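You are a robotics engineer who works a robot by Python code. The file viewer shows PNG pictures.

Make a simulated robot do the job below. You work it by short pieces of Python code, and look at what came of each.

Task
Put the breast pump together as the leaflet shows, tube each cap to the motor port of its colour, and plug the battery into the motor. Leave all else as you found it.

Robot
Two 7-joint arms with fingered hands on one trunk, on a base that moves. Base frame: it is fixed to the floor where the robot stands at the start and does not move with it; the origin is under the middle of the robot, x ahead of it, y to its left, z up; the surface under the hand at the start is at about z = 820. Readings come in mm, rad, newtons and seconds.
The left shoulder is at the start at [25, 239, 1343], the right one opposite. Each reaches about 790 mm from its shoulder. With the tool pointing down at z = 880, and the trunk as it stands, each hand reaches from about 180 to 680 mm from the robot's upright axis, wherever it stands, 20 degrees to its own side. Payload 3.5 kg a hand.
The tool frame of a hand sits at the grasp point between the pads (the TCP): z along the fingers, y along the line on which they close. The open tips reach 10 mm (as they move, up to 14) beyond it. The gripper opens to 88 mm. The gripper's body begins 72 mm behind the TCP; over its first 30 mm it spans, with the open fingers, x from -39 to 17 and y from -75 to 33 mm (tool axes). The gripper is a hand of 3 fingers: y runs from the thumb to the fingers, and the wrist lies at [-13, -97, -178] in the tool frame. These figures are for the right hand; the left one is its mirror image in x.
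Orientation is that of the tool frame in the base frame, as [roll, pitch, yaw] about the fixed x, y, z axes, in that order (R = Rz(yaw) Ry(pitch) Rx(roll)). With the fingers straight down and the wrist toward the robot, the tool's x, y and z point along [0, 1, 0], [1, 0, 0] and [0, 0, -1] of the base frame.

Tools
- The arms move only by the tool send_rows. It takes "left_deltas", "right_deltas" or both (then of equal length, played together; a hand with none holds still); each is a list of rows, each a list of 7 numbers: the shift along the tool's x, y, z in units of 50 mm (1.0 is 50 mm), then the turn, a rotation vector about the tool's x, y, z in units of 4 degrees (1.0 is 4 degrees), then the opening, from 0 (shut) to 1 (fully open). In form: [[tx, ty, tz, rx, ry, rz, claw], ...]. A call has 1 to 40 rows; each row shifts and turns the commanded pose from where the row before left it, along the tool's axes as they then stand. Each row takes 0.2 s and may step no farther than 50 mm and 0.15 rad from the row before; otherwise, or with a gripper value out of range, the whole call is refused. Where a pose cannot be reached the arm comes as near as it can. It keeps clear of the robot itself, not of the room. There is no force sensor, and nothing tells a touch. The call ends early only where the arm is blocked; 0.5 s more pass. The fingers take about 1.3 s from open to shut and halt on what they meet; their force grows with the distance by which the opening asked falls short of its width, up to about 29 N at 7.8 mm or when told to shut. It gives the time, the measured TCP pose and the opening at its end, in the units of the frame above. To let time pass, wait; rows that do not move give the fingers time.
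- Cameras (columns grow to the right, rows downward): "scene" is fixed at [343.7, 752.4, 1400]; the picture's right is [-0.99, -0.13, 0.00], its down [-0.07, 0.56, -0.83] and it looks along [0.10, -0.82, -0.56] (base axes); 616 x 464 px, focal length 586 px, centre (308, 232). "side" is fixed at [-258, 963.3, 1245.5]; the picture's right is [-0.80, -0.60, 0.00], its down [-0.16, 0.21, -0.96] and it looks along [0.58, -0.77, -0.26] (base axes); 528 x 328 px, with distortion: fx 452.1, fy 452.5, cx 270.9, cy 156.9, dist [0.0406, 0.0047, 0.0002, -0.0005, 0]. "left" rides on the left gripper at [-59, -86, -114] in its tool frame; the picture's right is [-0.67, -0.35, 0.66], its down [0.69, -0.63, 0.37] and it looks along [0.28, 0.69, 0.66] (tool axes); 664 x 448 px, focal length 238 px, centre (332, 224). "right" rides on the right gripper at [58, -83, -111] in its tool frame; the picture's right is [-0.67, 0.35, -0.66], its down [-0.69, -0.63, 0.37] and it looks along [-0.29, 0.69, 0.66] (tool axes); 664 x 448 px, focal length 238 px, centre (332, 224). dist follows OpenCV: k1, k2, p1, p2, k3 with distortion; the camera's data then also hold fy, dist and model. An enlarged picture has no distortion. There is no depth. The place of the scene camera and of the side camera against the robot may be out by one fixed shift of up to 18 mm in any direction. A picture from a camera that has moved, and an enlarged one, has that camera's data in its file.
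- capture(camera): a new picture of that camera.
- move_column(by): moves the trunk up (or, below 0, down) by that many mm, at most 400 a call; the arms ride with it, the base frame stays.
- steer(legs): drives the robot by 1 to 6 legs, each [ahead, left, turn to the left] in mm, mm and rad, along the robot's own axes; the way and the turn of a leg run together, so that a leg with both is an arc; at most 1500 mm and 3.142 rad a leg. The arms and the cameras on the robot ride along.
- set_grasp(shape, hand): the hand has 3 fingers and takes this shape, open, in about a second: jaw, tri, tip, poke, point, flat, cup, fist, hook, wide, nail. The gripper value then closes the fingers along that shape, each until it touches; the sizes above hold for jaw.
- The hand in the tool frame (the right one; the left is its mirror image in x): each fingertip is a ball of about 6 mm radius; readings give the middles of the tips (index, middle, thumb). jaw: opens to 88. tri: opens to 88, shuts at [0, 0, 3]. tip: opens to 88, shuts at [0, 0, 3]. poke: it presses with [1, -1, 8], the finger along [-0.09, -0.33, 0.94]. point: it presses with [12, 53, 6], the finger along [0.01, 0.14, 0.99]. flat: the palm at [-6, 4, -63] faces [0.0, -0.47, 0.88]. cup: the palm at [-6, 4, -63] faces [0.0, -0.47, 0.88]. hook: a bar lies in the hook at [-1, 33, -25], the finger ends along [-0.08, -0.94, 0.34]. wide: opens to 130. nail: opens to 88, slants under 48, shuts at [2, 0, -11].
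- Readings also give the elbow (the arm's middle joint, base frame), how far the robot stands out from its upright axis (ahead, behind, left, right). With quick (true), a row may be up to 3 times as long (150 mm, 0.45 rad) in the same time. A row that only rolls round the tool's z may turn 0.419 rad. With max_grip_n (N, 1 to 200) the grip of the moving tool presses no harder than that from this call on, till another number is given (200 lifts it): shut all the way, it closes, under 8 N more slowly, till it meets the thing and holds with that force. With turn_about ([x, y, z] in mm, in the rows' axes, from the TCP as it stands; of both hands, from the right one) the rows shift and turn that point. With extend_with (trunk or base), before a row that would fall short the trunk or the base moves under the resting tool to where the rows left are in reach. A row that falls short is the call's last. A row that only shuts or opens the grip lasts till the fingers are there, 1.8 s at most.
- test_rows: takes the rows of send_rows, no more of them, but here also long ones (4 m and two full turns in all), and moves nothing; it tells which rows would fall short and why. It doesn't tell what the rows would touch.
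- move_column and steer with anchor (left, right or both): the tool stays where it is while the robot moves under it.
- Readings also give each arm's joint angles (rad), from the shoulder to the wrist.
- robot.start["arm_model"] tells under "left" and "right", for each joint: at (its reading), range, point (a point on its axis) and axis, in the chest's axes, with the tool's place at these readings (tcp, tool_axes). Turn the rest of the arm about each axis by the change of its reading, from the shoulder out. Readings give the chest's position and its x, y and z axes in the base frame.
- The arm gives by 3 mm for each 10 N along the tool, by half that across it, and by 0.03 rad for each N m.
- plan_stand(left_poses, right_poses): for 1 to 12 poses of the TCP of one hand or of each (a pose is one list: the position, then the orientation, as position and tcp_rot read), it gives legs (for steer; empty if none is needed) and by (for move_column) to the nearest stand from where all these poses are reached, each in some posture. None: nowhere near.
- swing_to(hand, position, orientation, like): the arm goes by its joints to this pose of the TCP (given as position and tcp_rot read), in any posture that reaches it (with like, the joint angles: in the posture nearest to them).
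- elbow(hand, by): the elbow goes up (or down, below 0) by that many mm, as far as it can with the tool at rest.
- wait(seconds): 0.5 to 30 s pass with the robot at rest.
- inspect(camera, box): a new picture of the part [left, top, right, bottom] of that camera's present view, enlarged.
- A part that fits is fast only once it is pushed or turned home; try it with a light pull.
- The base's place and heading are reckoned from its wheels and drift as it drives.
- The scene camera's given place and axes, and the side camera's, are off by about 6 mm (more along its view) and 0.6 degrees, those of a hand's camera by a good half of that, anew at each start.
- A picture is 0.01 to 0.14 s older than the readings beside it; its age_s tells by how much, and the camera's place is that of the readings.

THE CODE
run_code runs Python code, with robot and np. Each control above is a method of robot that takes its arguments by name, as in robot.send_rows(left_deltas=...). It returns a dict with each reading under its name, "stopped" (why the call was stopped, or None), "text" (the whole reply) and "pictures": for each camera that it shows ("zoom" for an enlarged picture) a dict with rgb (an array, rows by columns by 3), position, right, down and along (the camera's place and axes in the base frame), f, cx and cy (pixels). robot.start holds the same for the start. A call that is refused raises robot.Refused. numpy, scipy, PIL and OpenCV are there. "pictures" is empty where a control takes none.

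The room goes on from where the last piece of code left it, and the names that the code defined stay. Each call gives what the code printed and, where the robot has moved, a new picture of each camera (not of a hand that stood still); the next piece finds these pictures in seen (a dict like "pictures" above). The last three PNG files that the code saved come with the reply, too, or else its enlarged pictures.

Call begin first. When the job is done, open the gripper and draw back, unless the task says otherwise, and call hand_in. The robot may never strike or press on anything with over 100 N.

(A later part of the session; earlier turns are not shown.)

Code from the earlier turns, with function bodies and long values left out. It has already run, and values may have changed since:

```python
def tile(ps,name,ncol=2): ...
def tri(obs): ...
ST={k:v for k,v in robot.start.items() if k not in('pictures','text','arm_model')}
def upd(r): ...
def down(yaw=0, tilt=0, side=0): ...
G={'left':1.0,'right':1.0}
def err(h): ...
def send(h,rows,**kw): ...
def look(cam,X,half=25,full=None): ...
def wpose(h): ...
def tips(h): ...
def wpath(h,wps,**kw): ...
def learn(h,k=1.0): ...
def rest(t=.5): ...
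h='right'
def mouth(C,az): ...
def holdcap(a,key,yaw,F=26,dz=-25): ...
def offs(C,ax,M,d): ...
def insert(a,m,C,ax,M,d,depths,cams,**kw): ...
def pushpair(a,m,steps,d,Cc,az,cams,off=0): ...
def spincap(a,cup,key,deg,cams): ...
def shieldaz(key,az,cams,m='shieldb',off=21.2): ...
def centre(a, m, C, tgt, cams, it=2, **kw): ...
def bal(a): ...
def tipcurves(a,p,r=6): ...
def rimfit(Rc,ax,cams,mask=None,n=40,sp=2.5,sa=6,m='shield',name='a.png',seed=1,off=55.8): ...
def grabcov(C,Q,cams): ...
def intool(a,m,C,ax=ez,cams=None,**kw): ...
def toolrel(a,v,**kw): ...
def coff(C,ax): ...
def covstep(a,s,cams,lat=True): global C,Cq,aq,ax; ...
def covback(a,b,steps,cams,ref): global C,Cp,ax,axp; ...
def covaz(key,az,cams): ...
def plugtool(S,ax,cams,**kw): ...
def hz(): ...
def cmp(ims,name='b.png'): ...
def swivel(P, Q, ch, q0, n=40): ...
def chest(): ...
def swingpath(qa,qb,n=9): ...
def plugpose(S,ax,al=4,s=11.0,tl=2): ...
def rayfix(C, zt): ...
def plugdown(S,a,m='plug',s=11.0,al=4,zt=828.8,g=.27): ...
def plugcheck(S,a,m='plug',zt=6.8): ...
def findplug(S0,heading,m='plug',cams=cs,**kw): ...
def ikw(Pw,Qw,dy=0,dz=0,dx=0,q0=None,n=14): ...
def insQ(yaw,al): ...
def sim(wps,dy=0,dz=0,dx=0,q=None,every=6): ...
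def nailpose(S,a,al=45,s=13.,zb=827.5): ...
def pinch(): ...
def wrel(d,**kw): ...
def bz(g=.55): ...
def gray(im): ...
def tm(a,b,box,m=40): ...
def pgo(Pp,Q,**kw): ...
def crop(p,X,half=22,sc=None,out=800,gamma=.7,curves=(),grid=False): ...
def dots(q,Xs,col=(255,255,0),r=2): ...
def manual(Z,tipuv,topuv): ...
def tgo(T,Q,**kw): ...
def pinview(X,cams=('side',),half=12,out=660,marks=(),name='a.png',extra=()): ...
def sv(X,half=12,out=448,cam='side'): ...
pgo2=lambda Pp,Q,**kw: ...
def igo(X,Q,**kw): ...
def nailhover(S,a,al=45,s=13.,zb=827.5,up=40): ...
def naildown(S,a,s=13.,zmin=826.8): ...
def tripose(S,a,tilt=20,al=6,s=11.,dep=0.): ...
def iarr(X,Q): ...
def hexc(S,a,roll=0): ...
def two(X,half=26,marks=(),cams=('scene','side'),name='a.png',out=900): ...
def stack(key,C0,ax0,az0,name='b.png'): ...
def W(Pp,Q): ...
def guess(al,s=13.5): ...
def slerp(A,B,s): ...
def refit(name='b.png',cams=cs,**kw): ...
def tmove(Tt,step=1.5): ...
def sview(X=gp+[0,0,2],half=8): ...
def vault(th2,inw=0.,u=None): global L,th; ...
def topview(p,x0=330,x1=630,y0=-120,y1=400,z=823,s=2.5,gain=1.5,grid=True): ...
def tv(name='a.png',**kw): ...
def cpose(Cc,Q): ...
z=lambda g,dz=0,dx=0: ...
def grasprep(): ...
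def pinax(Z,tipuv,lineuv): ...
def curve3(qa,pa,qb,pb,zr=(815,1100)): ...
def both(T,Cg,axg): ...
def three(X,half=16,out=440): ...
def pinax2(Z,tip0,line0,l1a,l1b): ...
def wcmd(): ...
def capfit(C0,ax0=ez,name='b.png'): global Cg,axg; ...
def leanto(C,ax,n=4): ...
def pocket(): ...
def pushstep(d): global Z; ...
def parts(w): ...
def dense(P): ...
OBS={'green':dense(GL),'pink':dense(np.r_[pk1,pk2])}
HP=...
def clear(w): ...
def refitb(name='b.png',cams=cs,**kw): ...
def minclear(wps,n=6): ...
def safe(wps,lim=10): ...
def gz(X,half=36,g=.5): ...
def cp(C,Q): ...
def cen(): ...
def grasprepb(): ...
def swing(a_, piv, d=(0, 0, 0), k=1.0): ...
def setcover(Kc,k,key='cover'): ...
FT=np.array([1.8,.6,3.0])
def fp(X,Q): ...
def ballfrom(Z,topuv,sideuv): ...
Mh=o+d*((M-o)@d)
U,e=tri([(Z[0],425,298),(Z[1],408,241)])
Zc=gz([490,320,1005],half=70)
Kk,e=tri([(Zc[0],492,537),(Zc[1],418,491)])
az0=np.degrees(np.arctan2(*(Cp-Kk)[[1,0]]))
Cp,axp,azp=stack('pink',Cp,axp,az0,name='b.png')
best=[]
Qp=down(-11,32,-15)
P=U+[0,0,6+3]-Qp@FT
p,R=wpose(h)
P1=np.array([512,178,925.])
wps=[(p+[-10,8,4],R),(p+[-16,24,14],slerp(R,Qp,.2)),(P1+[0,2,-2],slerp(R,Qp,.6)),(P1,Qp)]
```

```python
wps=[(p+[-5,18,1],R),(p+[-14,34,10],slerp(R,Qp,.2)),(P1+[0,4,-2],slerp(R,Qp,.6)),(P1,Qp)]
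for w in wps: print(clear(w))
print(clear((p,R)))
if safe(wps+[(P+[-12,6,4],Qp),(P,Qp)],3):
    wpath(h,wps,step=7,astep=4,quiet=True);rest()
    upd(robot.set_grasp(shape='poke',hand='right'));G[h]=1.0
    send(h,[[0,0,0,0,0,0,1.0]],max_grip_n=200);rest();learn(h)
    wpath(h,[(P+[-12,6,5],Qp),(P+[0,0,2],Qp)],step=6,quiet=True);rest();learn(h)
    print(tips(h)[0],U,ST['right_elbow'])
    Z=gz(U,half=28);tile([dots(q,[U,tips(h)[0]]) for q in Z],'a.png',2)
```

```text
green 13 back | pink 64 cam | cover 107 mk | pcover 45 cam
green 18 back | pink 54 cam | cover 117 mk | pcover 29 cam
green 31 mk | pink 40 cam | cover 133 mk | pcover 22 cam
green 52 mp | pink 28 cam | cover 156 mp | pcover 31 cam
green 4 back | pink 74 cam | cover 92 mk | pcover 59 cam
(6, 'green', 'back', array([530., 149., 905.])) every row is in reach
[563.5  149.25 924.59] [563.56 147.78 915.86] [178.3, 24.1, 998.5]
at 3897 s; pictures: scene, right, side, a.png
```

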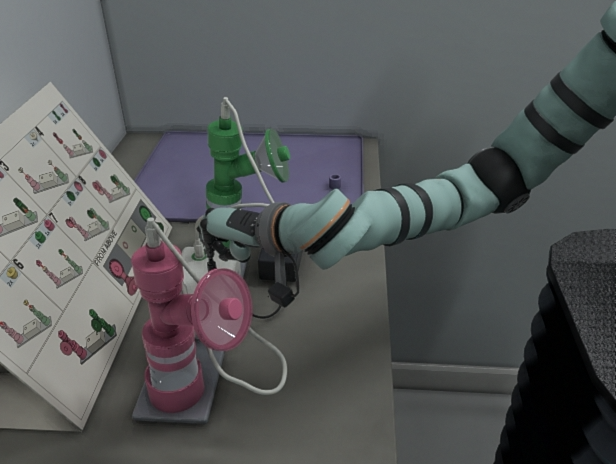

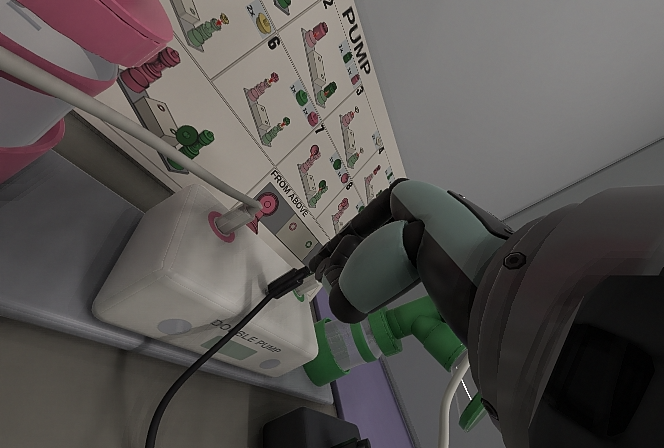

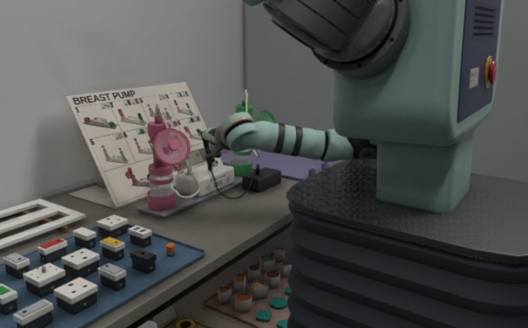

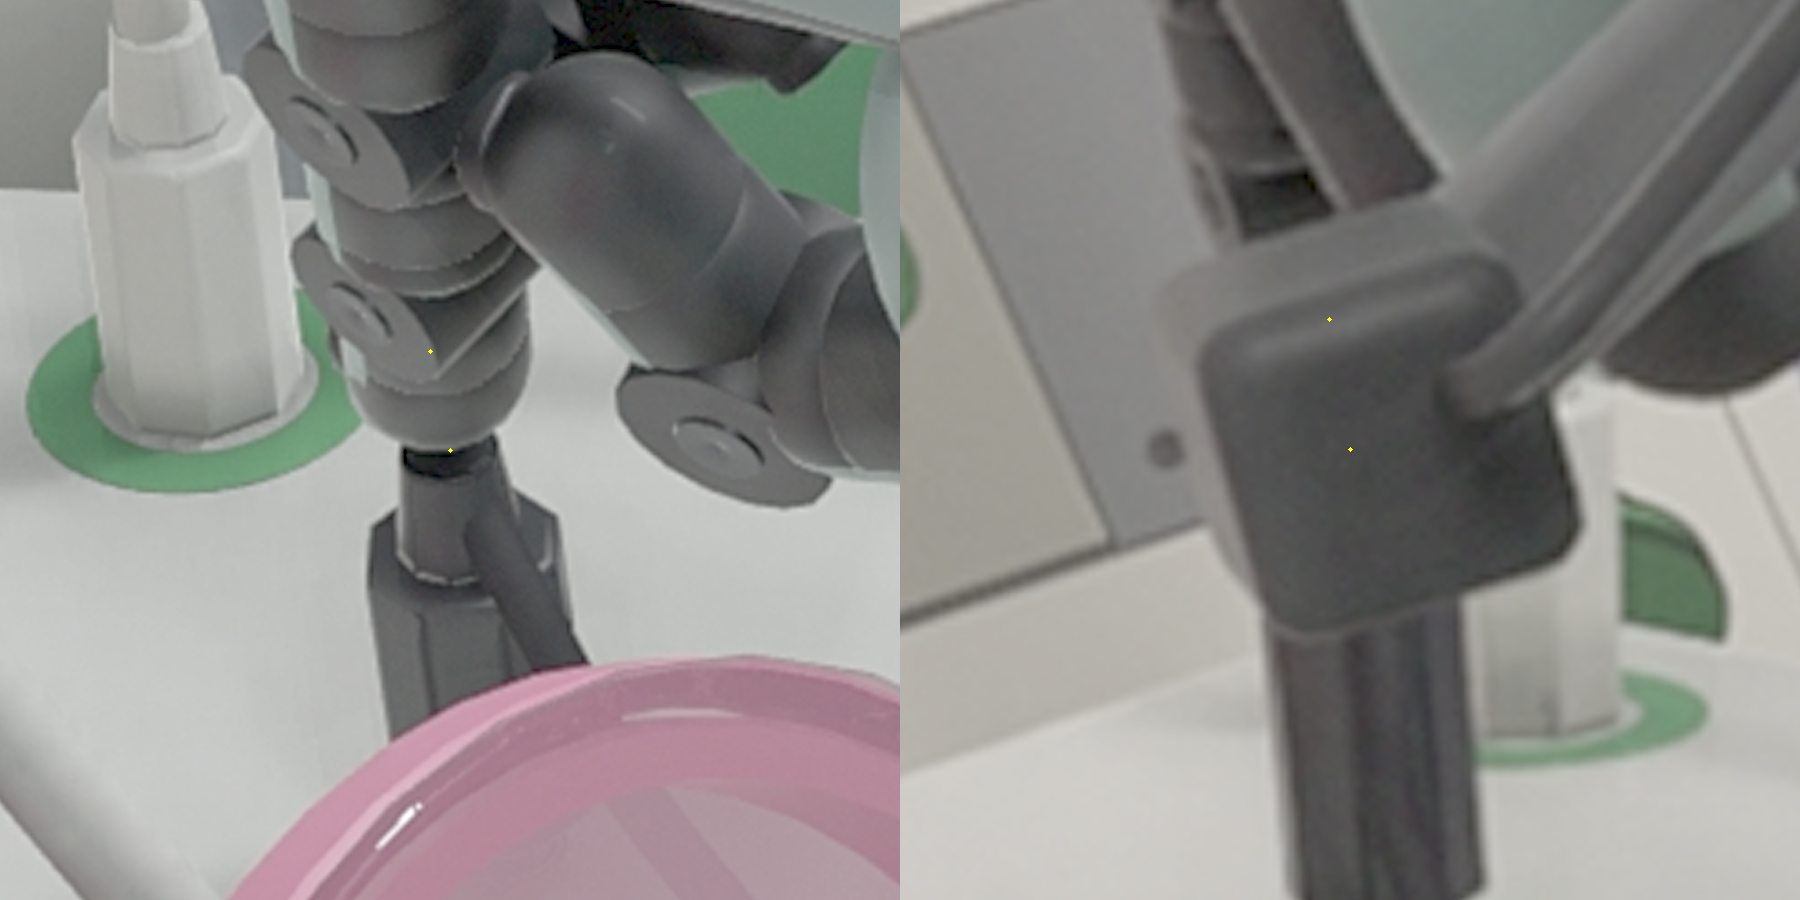

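```python
zr=look('right',U+[0,0,-5],26);zr=crop(zr,U+[0,0,-5],26,out=900,gamma=.5)
tile([dots(zr,[U,tips(h)[0],Mh]),crop(look('side',Mh+[0,0,12],20),Mh+[0,0,12],20,out=900,gamma=.5)],'a.png',2)
p,R=wpose(h);print(ST['right_fingertips'][0],R.T@(U-p))
```

```text
[2.1, 0.3, 2.2] [ 2.71 -4.04  9.89]
at 3897 s; pictures: a.png
```

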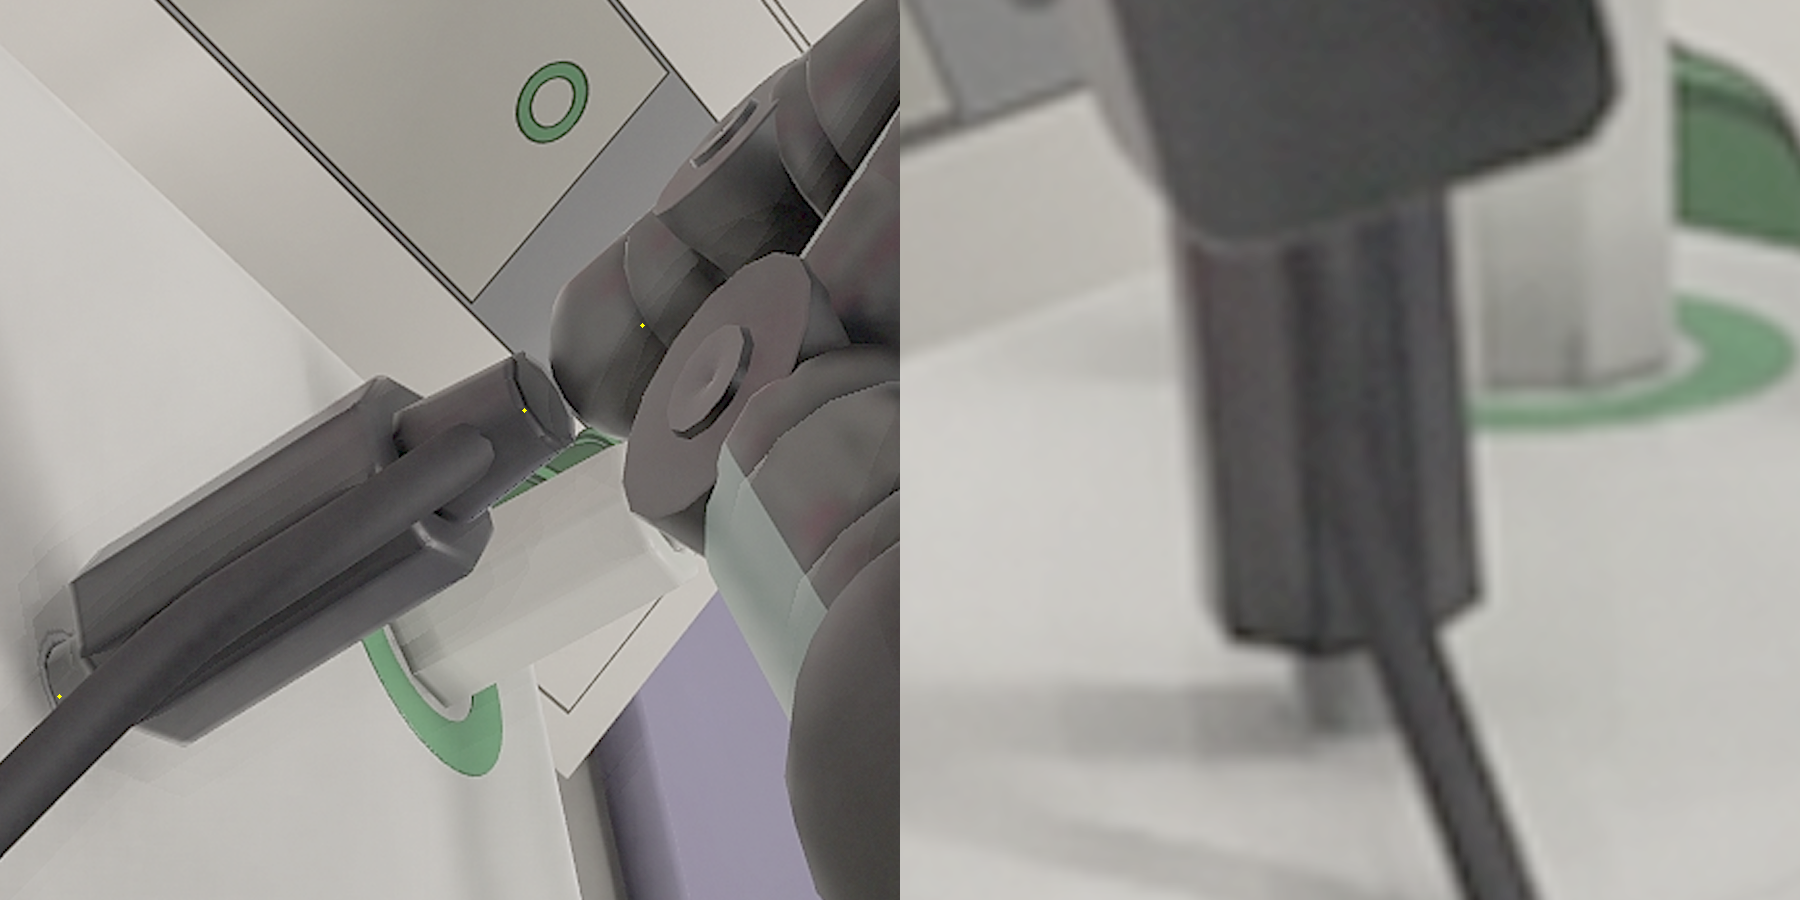

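```python
Ut,e1=tri([(Z[0],450,452),(zr,543,398)]);Bt,e2=tri([(Z[0],441,355),(zr,636,356)]);print(Ut,Bt,Bt-Ut,e1,e2)
def pv():
    return [crop(look('scene',Mh+[0,0,26],26),Mh+[0,0,26],26,out=600,gamma=.5),crop(look('side',Mh+[0,0,18],26),Mh+[0,0,18],26,out=600,gamma=.5),crop(look('right',Mh+[0,0,22],30),Mh+[0,0,22],30,out=600,gamma=.5)]
d=Ut-Bt;wrel([d[0],d[1]+.3,d[2]+6-2.2],step=1);e0=err(h)[0];V0=pv()
wrel([.9,-3.2,-1.0],step=.8);print(err(h)[0]-e0);V1=pv()
tile([dots(q,[Mh,Mh+[0,0,27],Mh+[0,0,34.5]]) for q in V0+V1],'a.png',3)
```

```text
[562.85 149.07 917.26] [563.42 147.53 923.12] [ 0.57 -1.53  5.86] [0.47 0.47] [0.06 0.06]
[-0.5 -1.   0. ]
at 3900 s; pictures: scene, side, a.png
```

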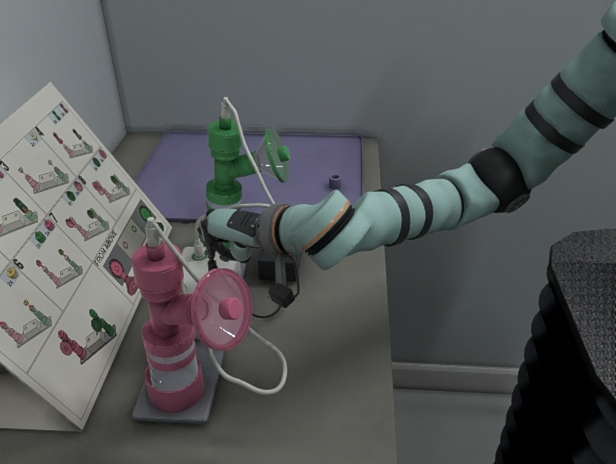

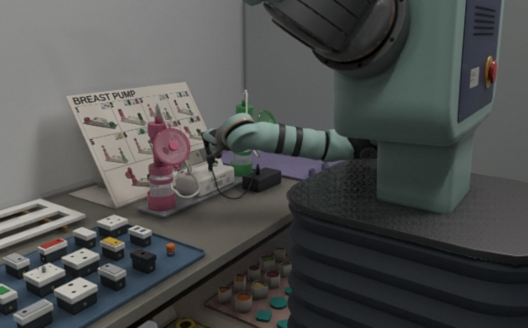

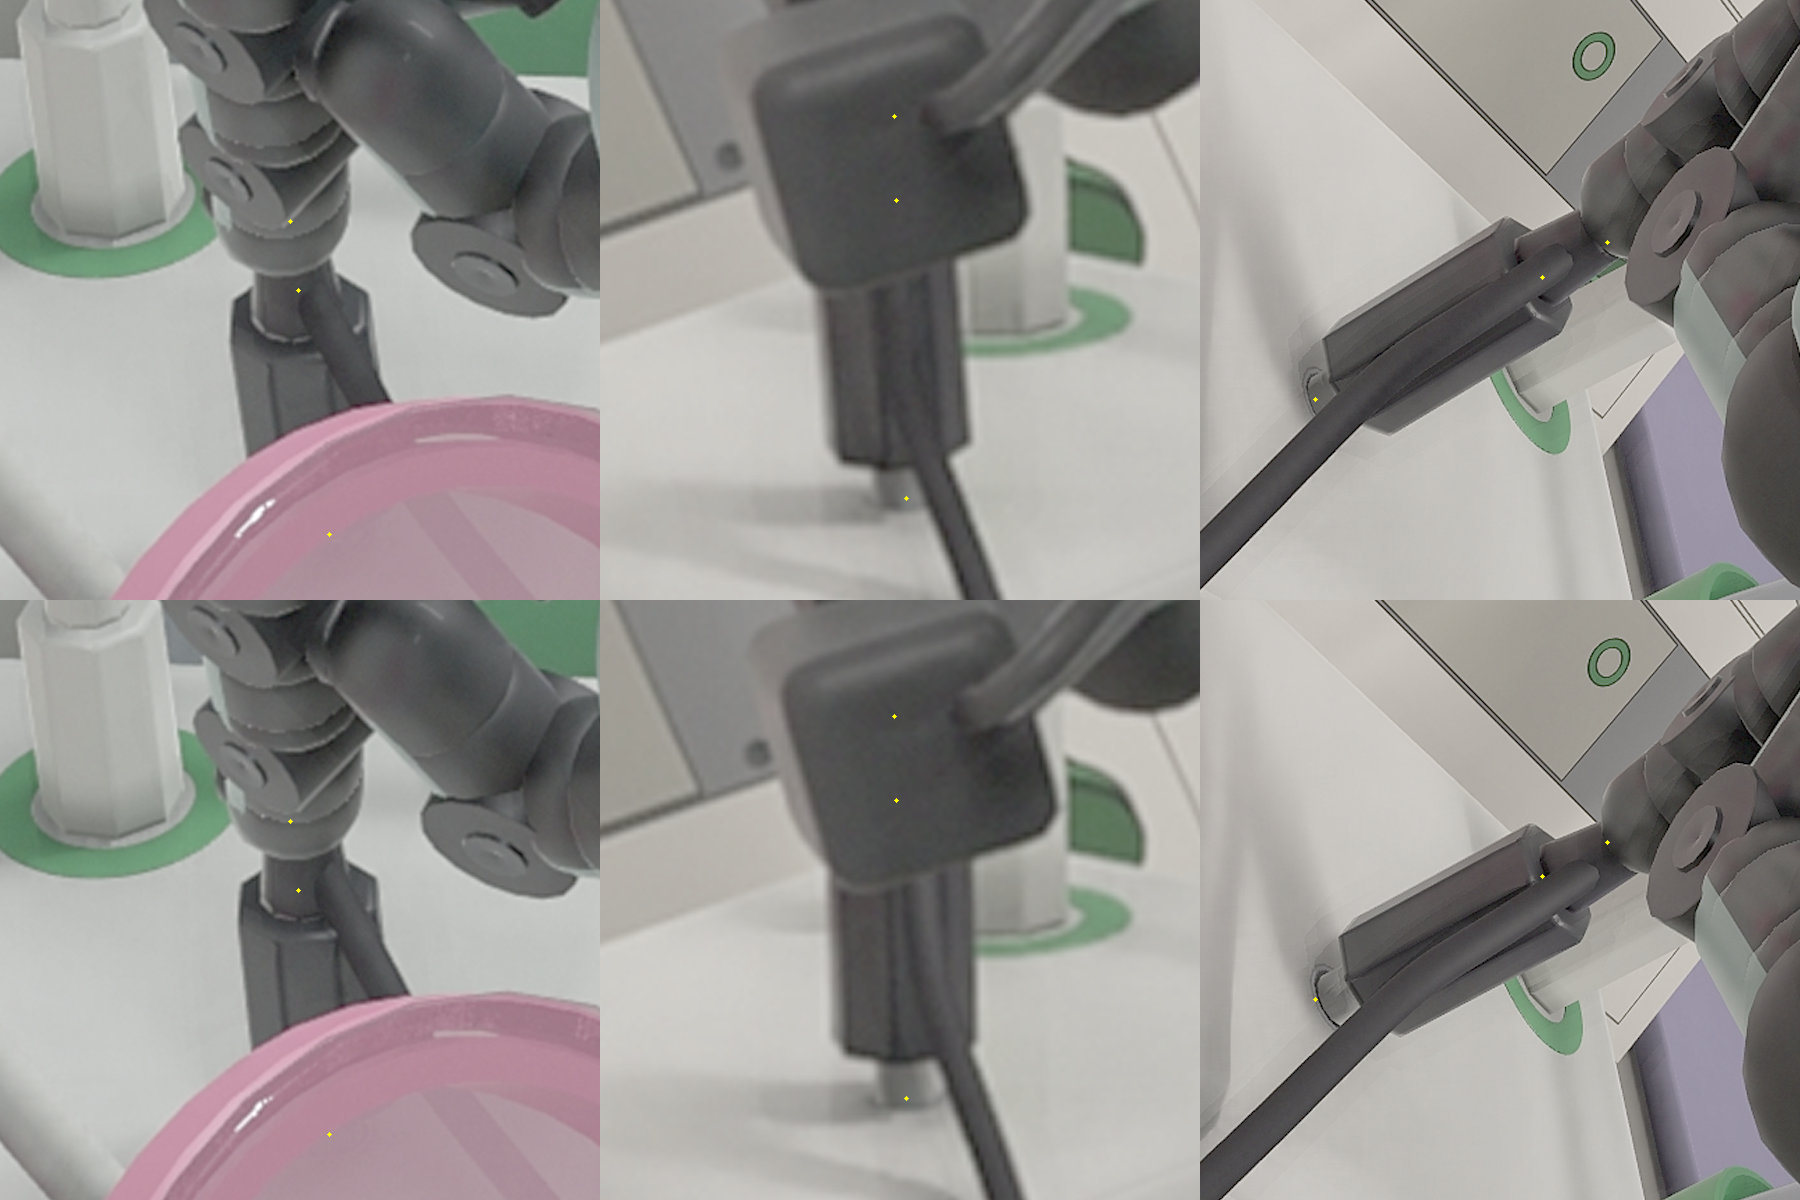

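```python
V=[]
wrel([.3,0,-1.5],step=.7);print(err(h)[0]-e0)
wrel([0,0,-1.5],step=.7);print(err(h)[0]-e0);V+=pv()
wrel([0,0,-1.4],step=.7);print(err(h)[0]-e0);V+=pv()
tile([dots(q,[Mh,Mh+[0,0,27],Mh+[0,0,34.5]]) for q in V],'a.png',3)
```

```text
[ 0.1 -0.7  1.7]
[-1.8 -0.4  2.8]
[-1.1 -0.4  3. ]
at 3905 s; pictures: scene, side, a.png
```

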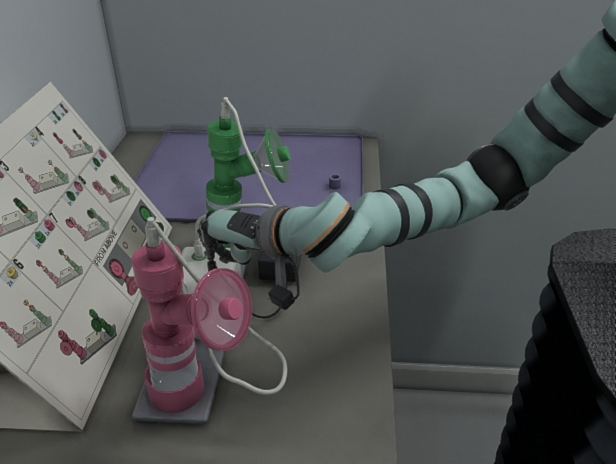

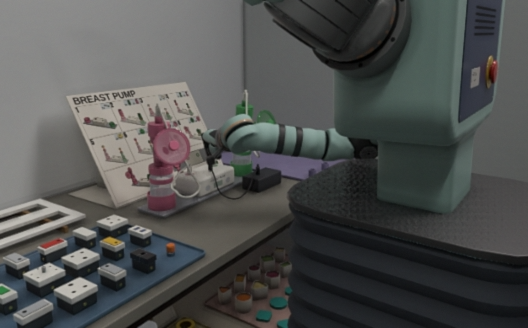

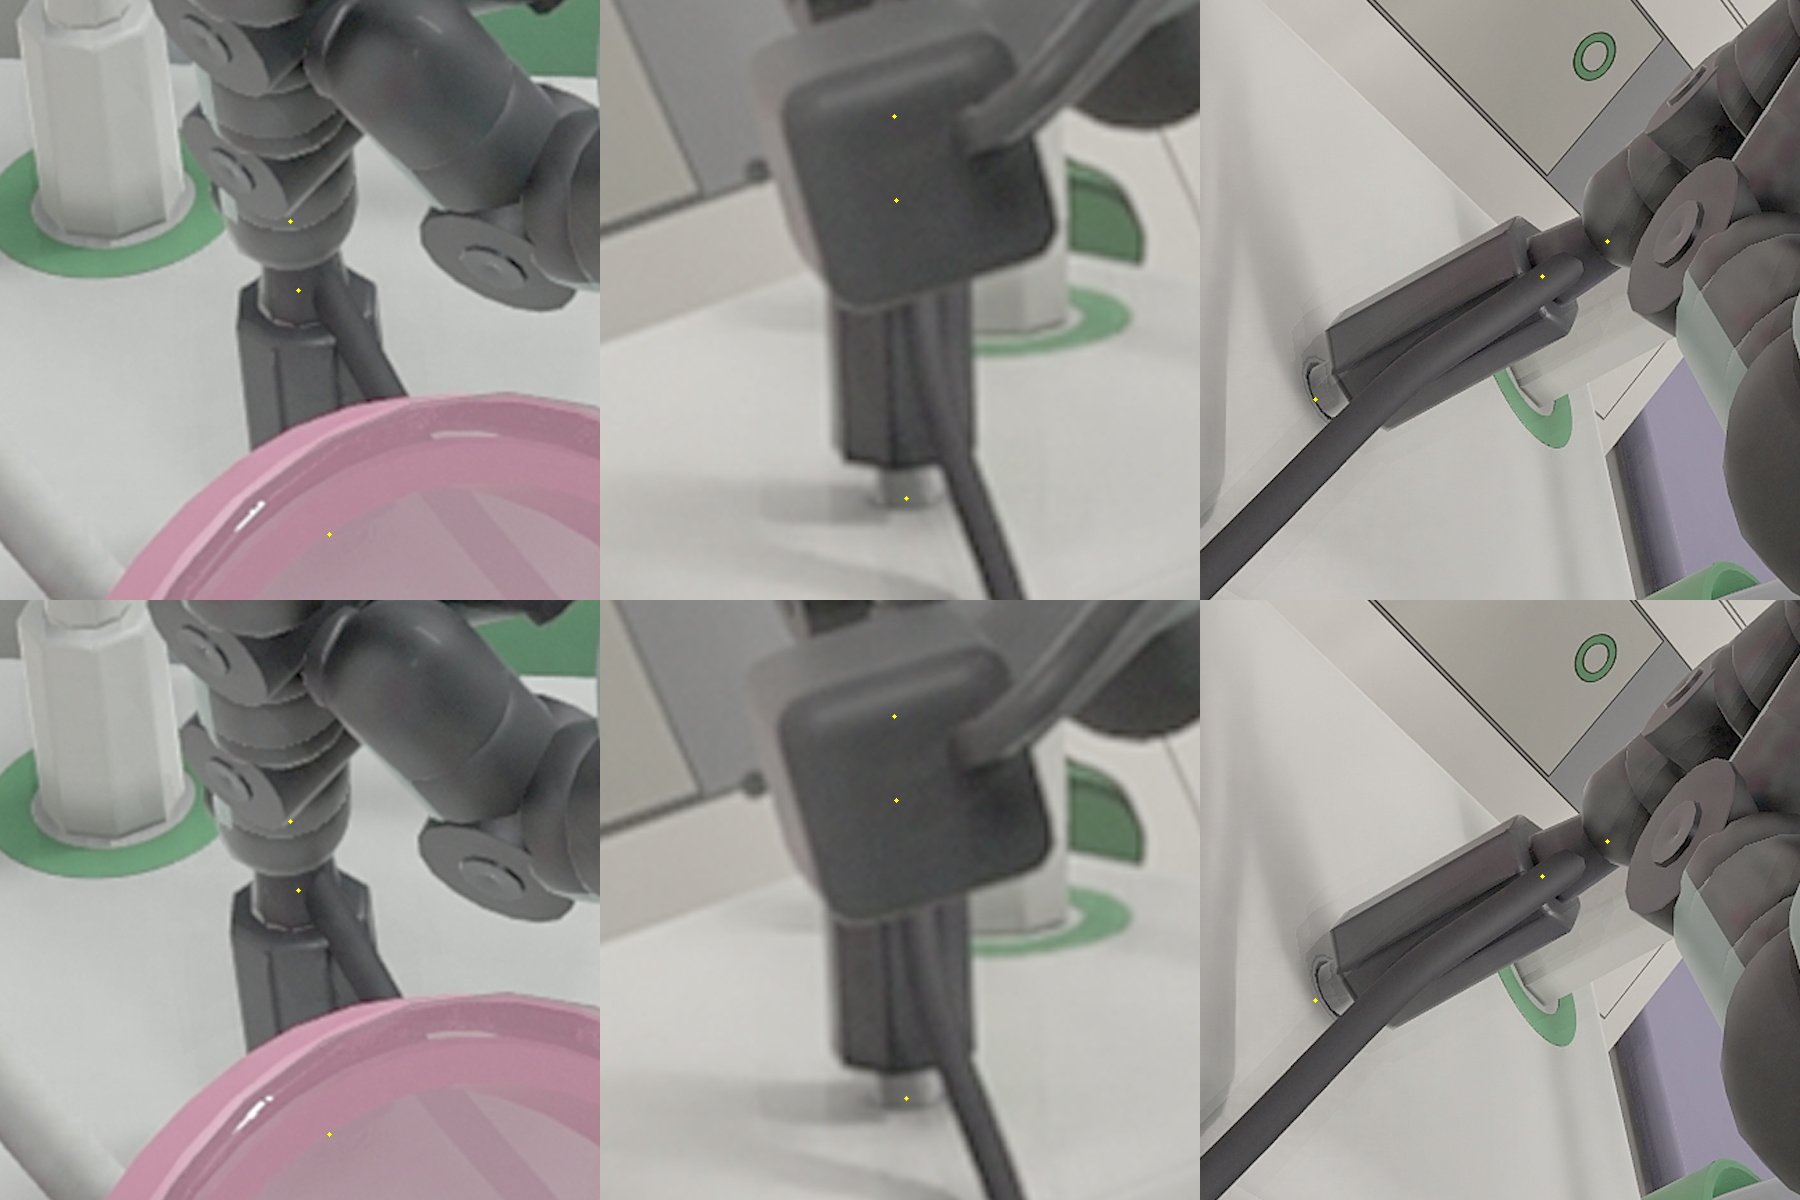

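```python
V=[]
wrel([-.2,.2,-1.4],step=.7);print(err(h)[0]-e0);V+=pv()
wrel([-.2,.2,-1.4],step=.7);print(err(h)[0]-e0);V+=pv()
tile([dots(q,[Mh,Mh+[0,0,27],Mh+[0,0,34.5]]) for q in V],'a.png',3)
```

```text
[-1.3 -0.2  4.3]
[-1.1 -0.8  3. ]
at 3908 s; pictures: scene, side, a.png
```

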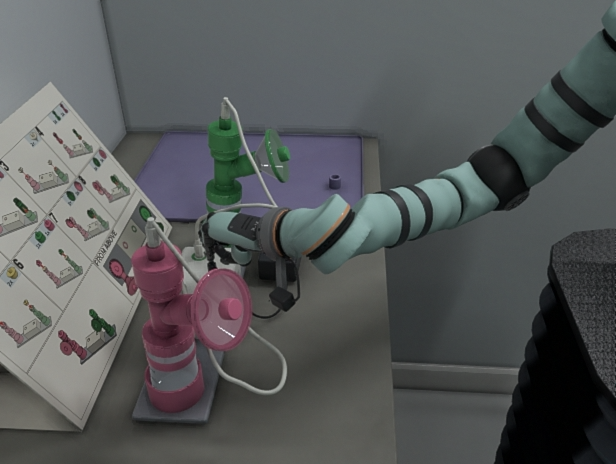

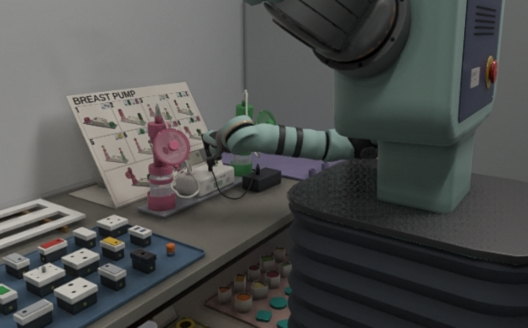

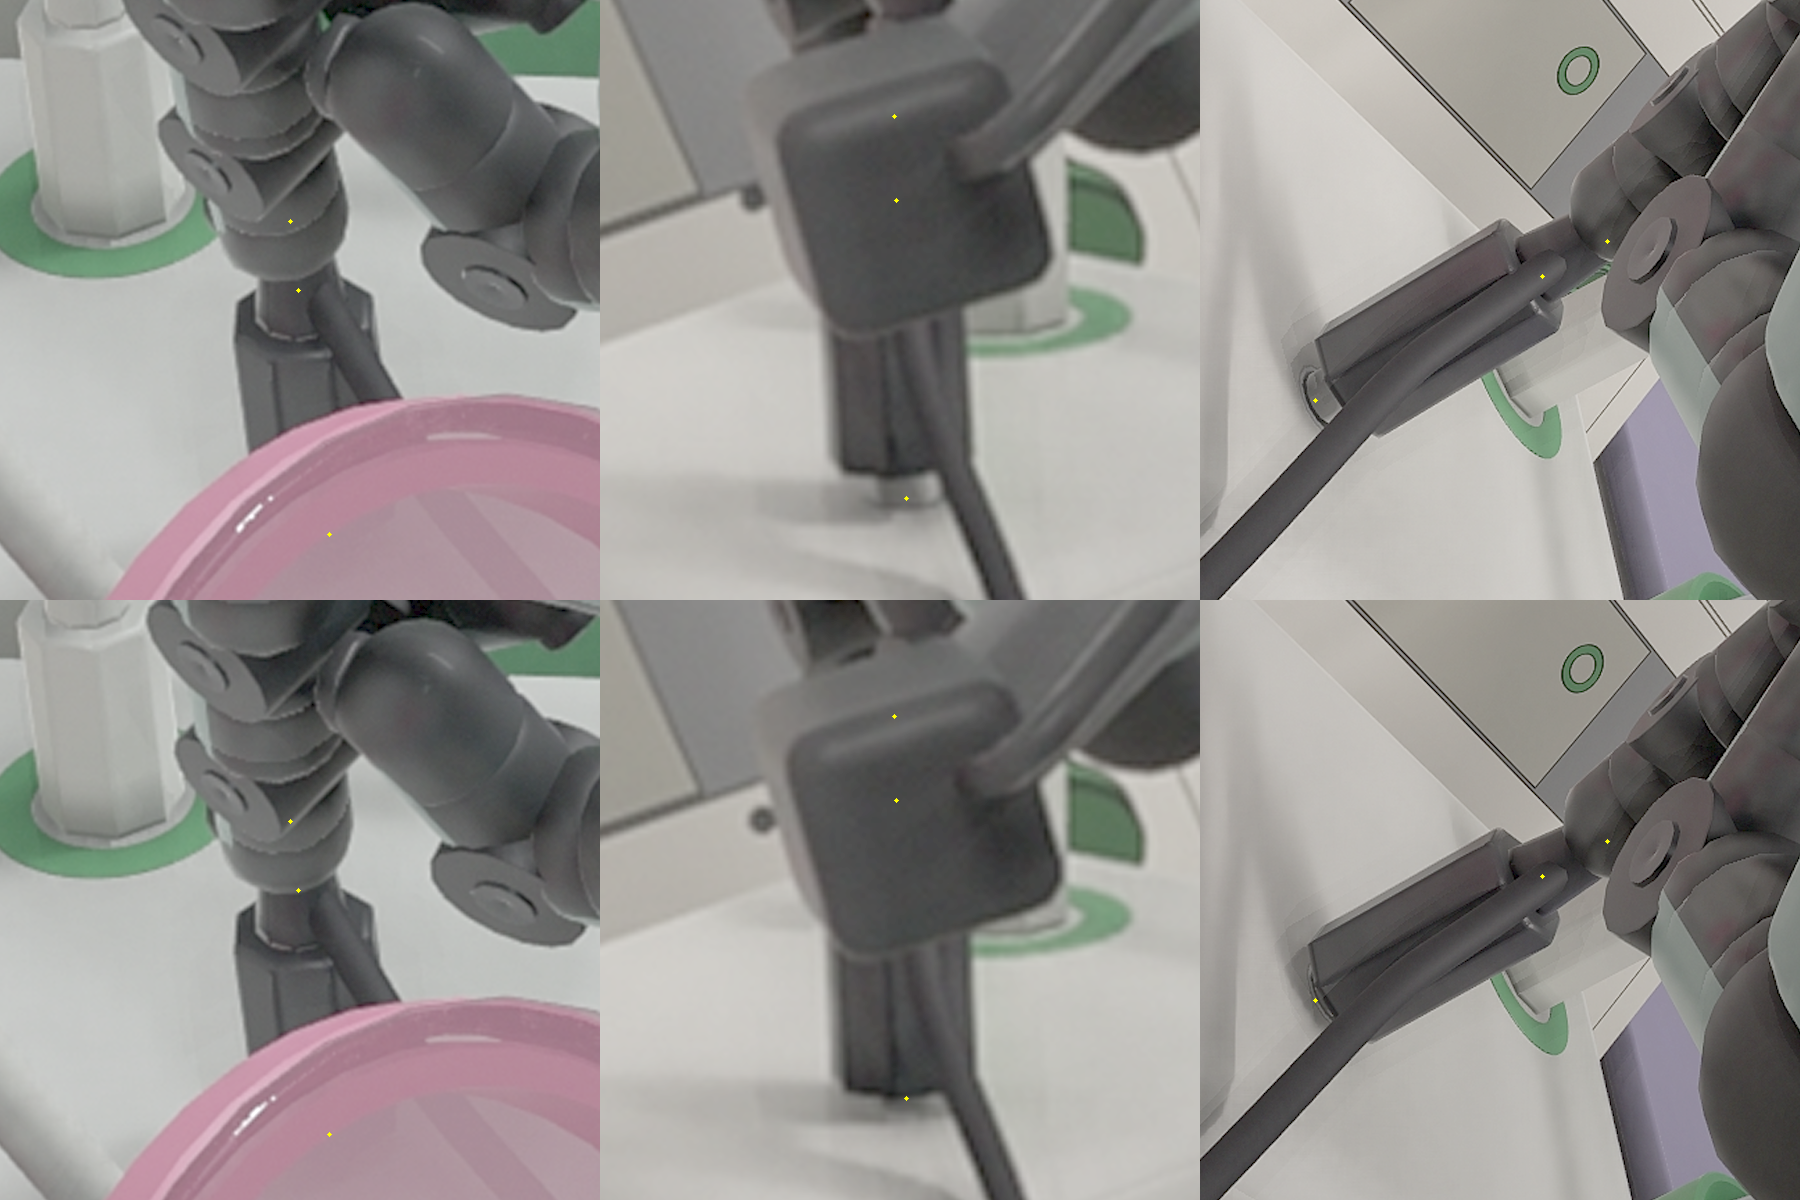

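```python
V=[]
wrel([0,.2,-1.4],step=.7);print(err(h)[0]-e0);V+=pv()
wrel([0,0,-1.4],step=.7);print(err(h)[0]-e0);V+=pv()
tile([dots(q,[Mh,Mh+[0,0,27],Mh+[0,0,34.5]]) for q in V],'a.png',3)
```

```text
[-0.5 -0.2  3.4]
[-0.3 -0.1  4.2]
at 3911 s; pictures: scene, side, a.png
```

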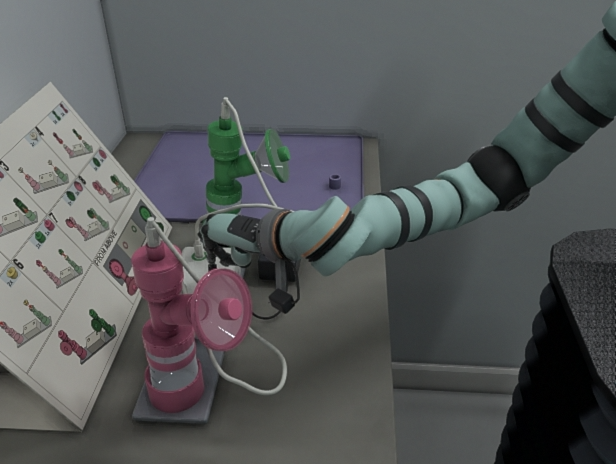

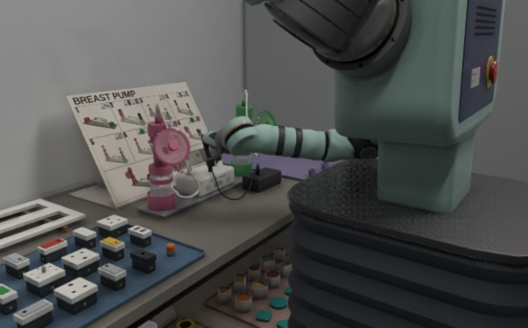

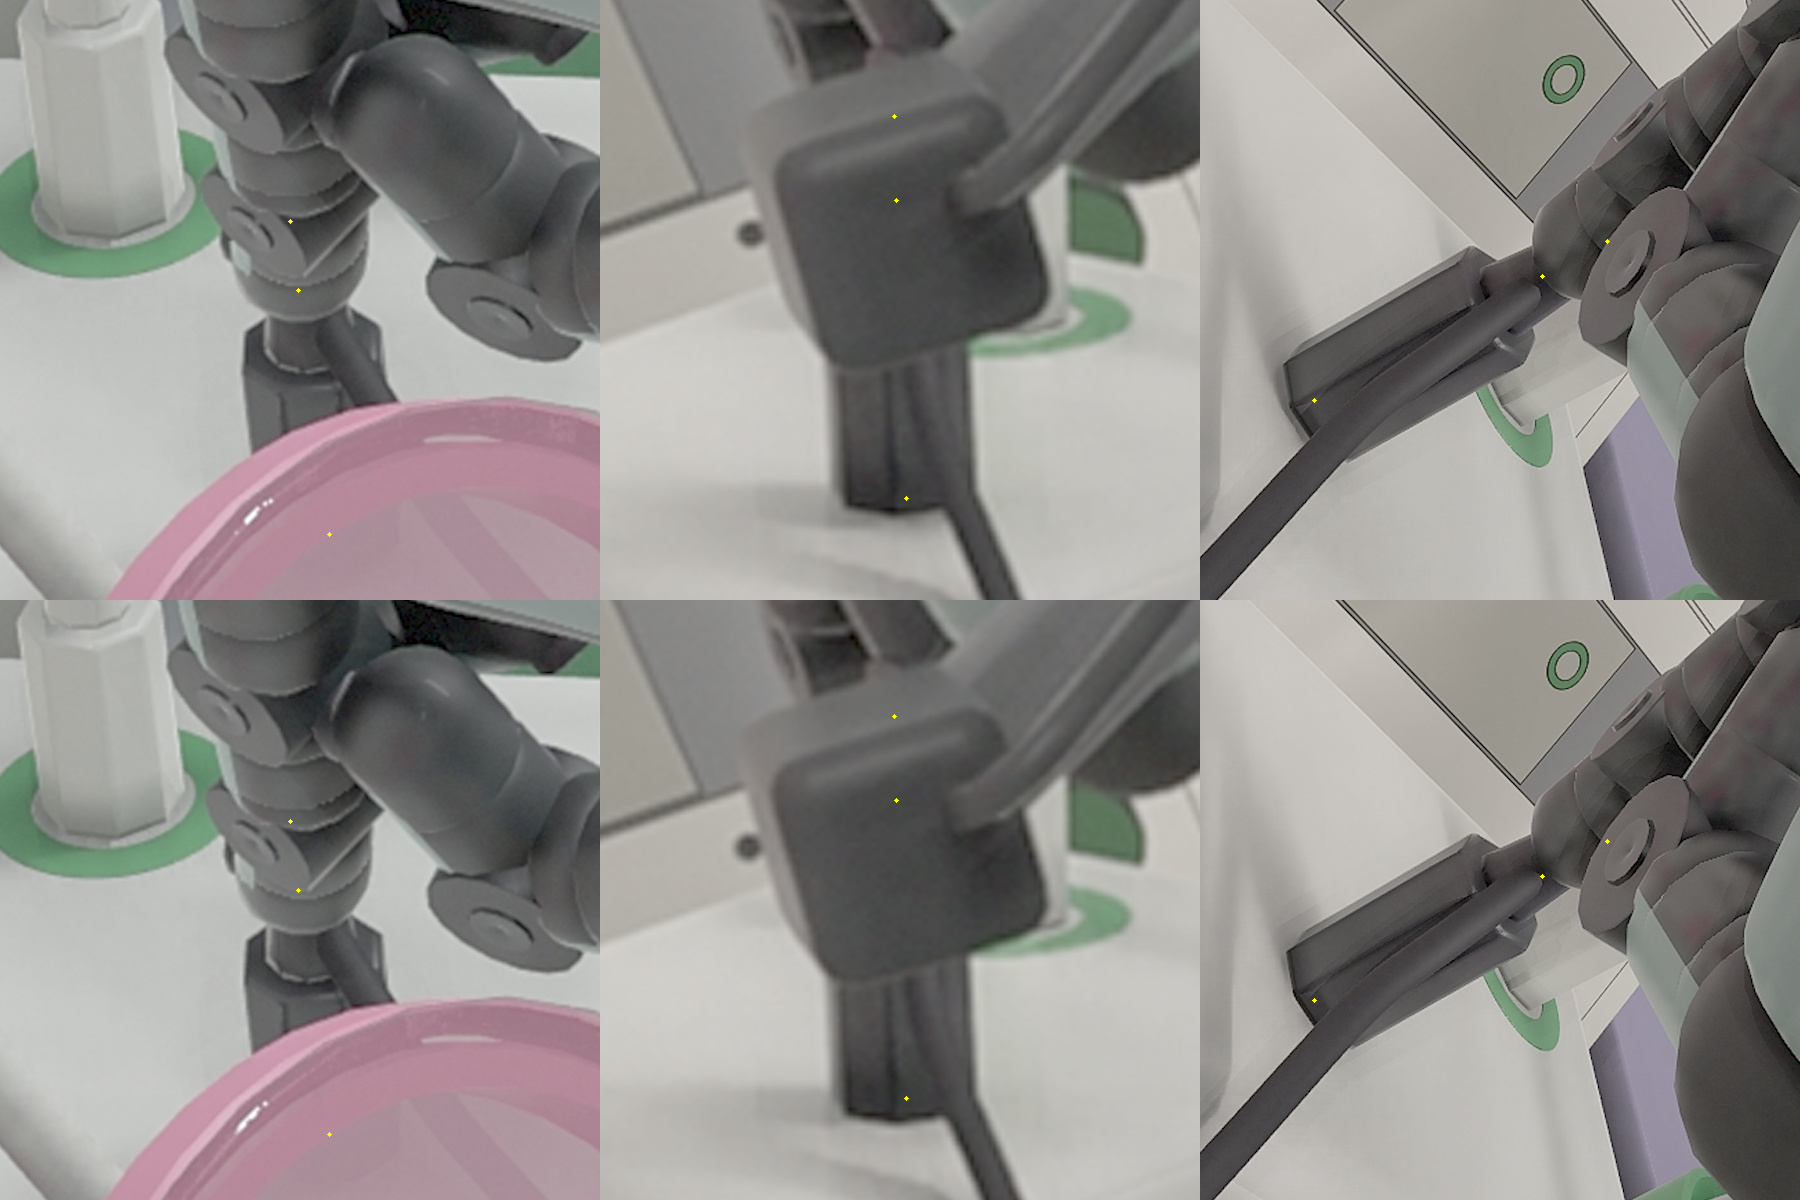

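```python
wrel([0,0,-1.3],step=.7);print(err(h)[0]-e0);V=pv()
wrel([0,0,12],step=2)
wps=[(wpose(h)[0]+[-20,12,6],Qp),(np.array([490,190,935.]),down(-8,38,-12))]
if safe(wps,8): wpath(h,wps,step=8,quiet=True);rest()
Z=gz(Mh+[0,0,16],half=24);tile([dots(q,[Mh,Mh+[0,0,29.5]]) for q in Z],'b.png',2)
tile([dots(q,[Mh,Mh+[0,0,27],Mh+[0,0,34.5]]) for q in V],'a.png',3)
```

```text
[-0.  -1.4  5.1]
(25, 'pcover', 'cam', array([541., 157., 930.])) every row is in reach
at 3918 s; pictures: scene, right, side, b.png, a.png
```

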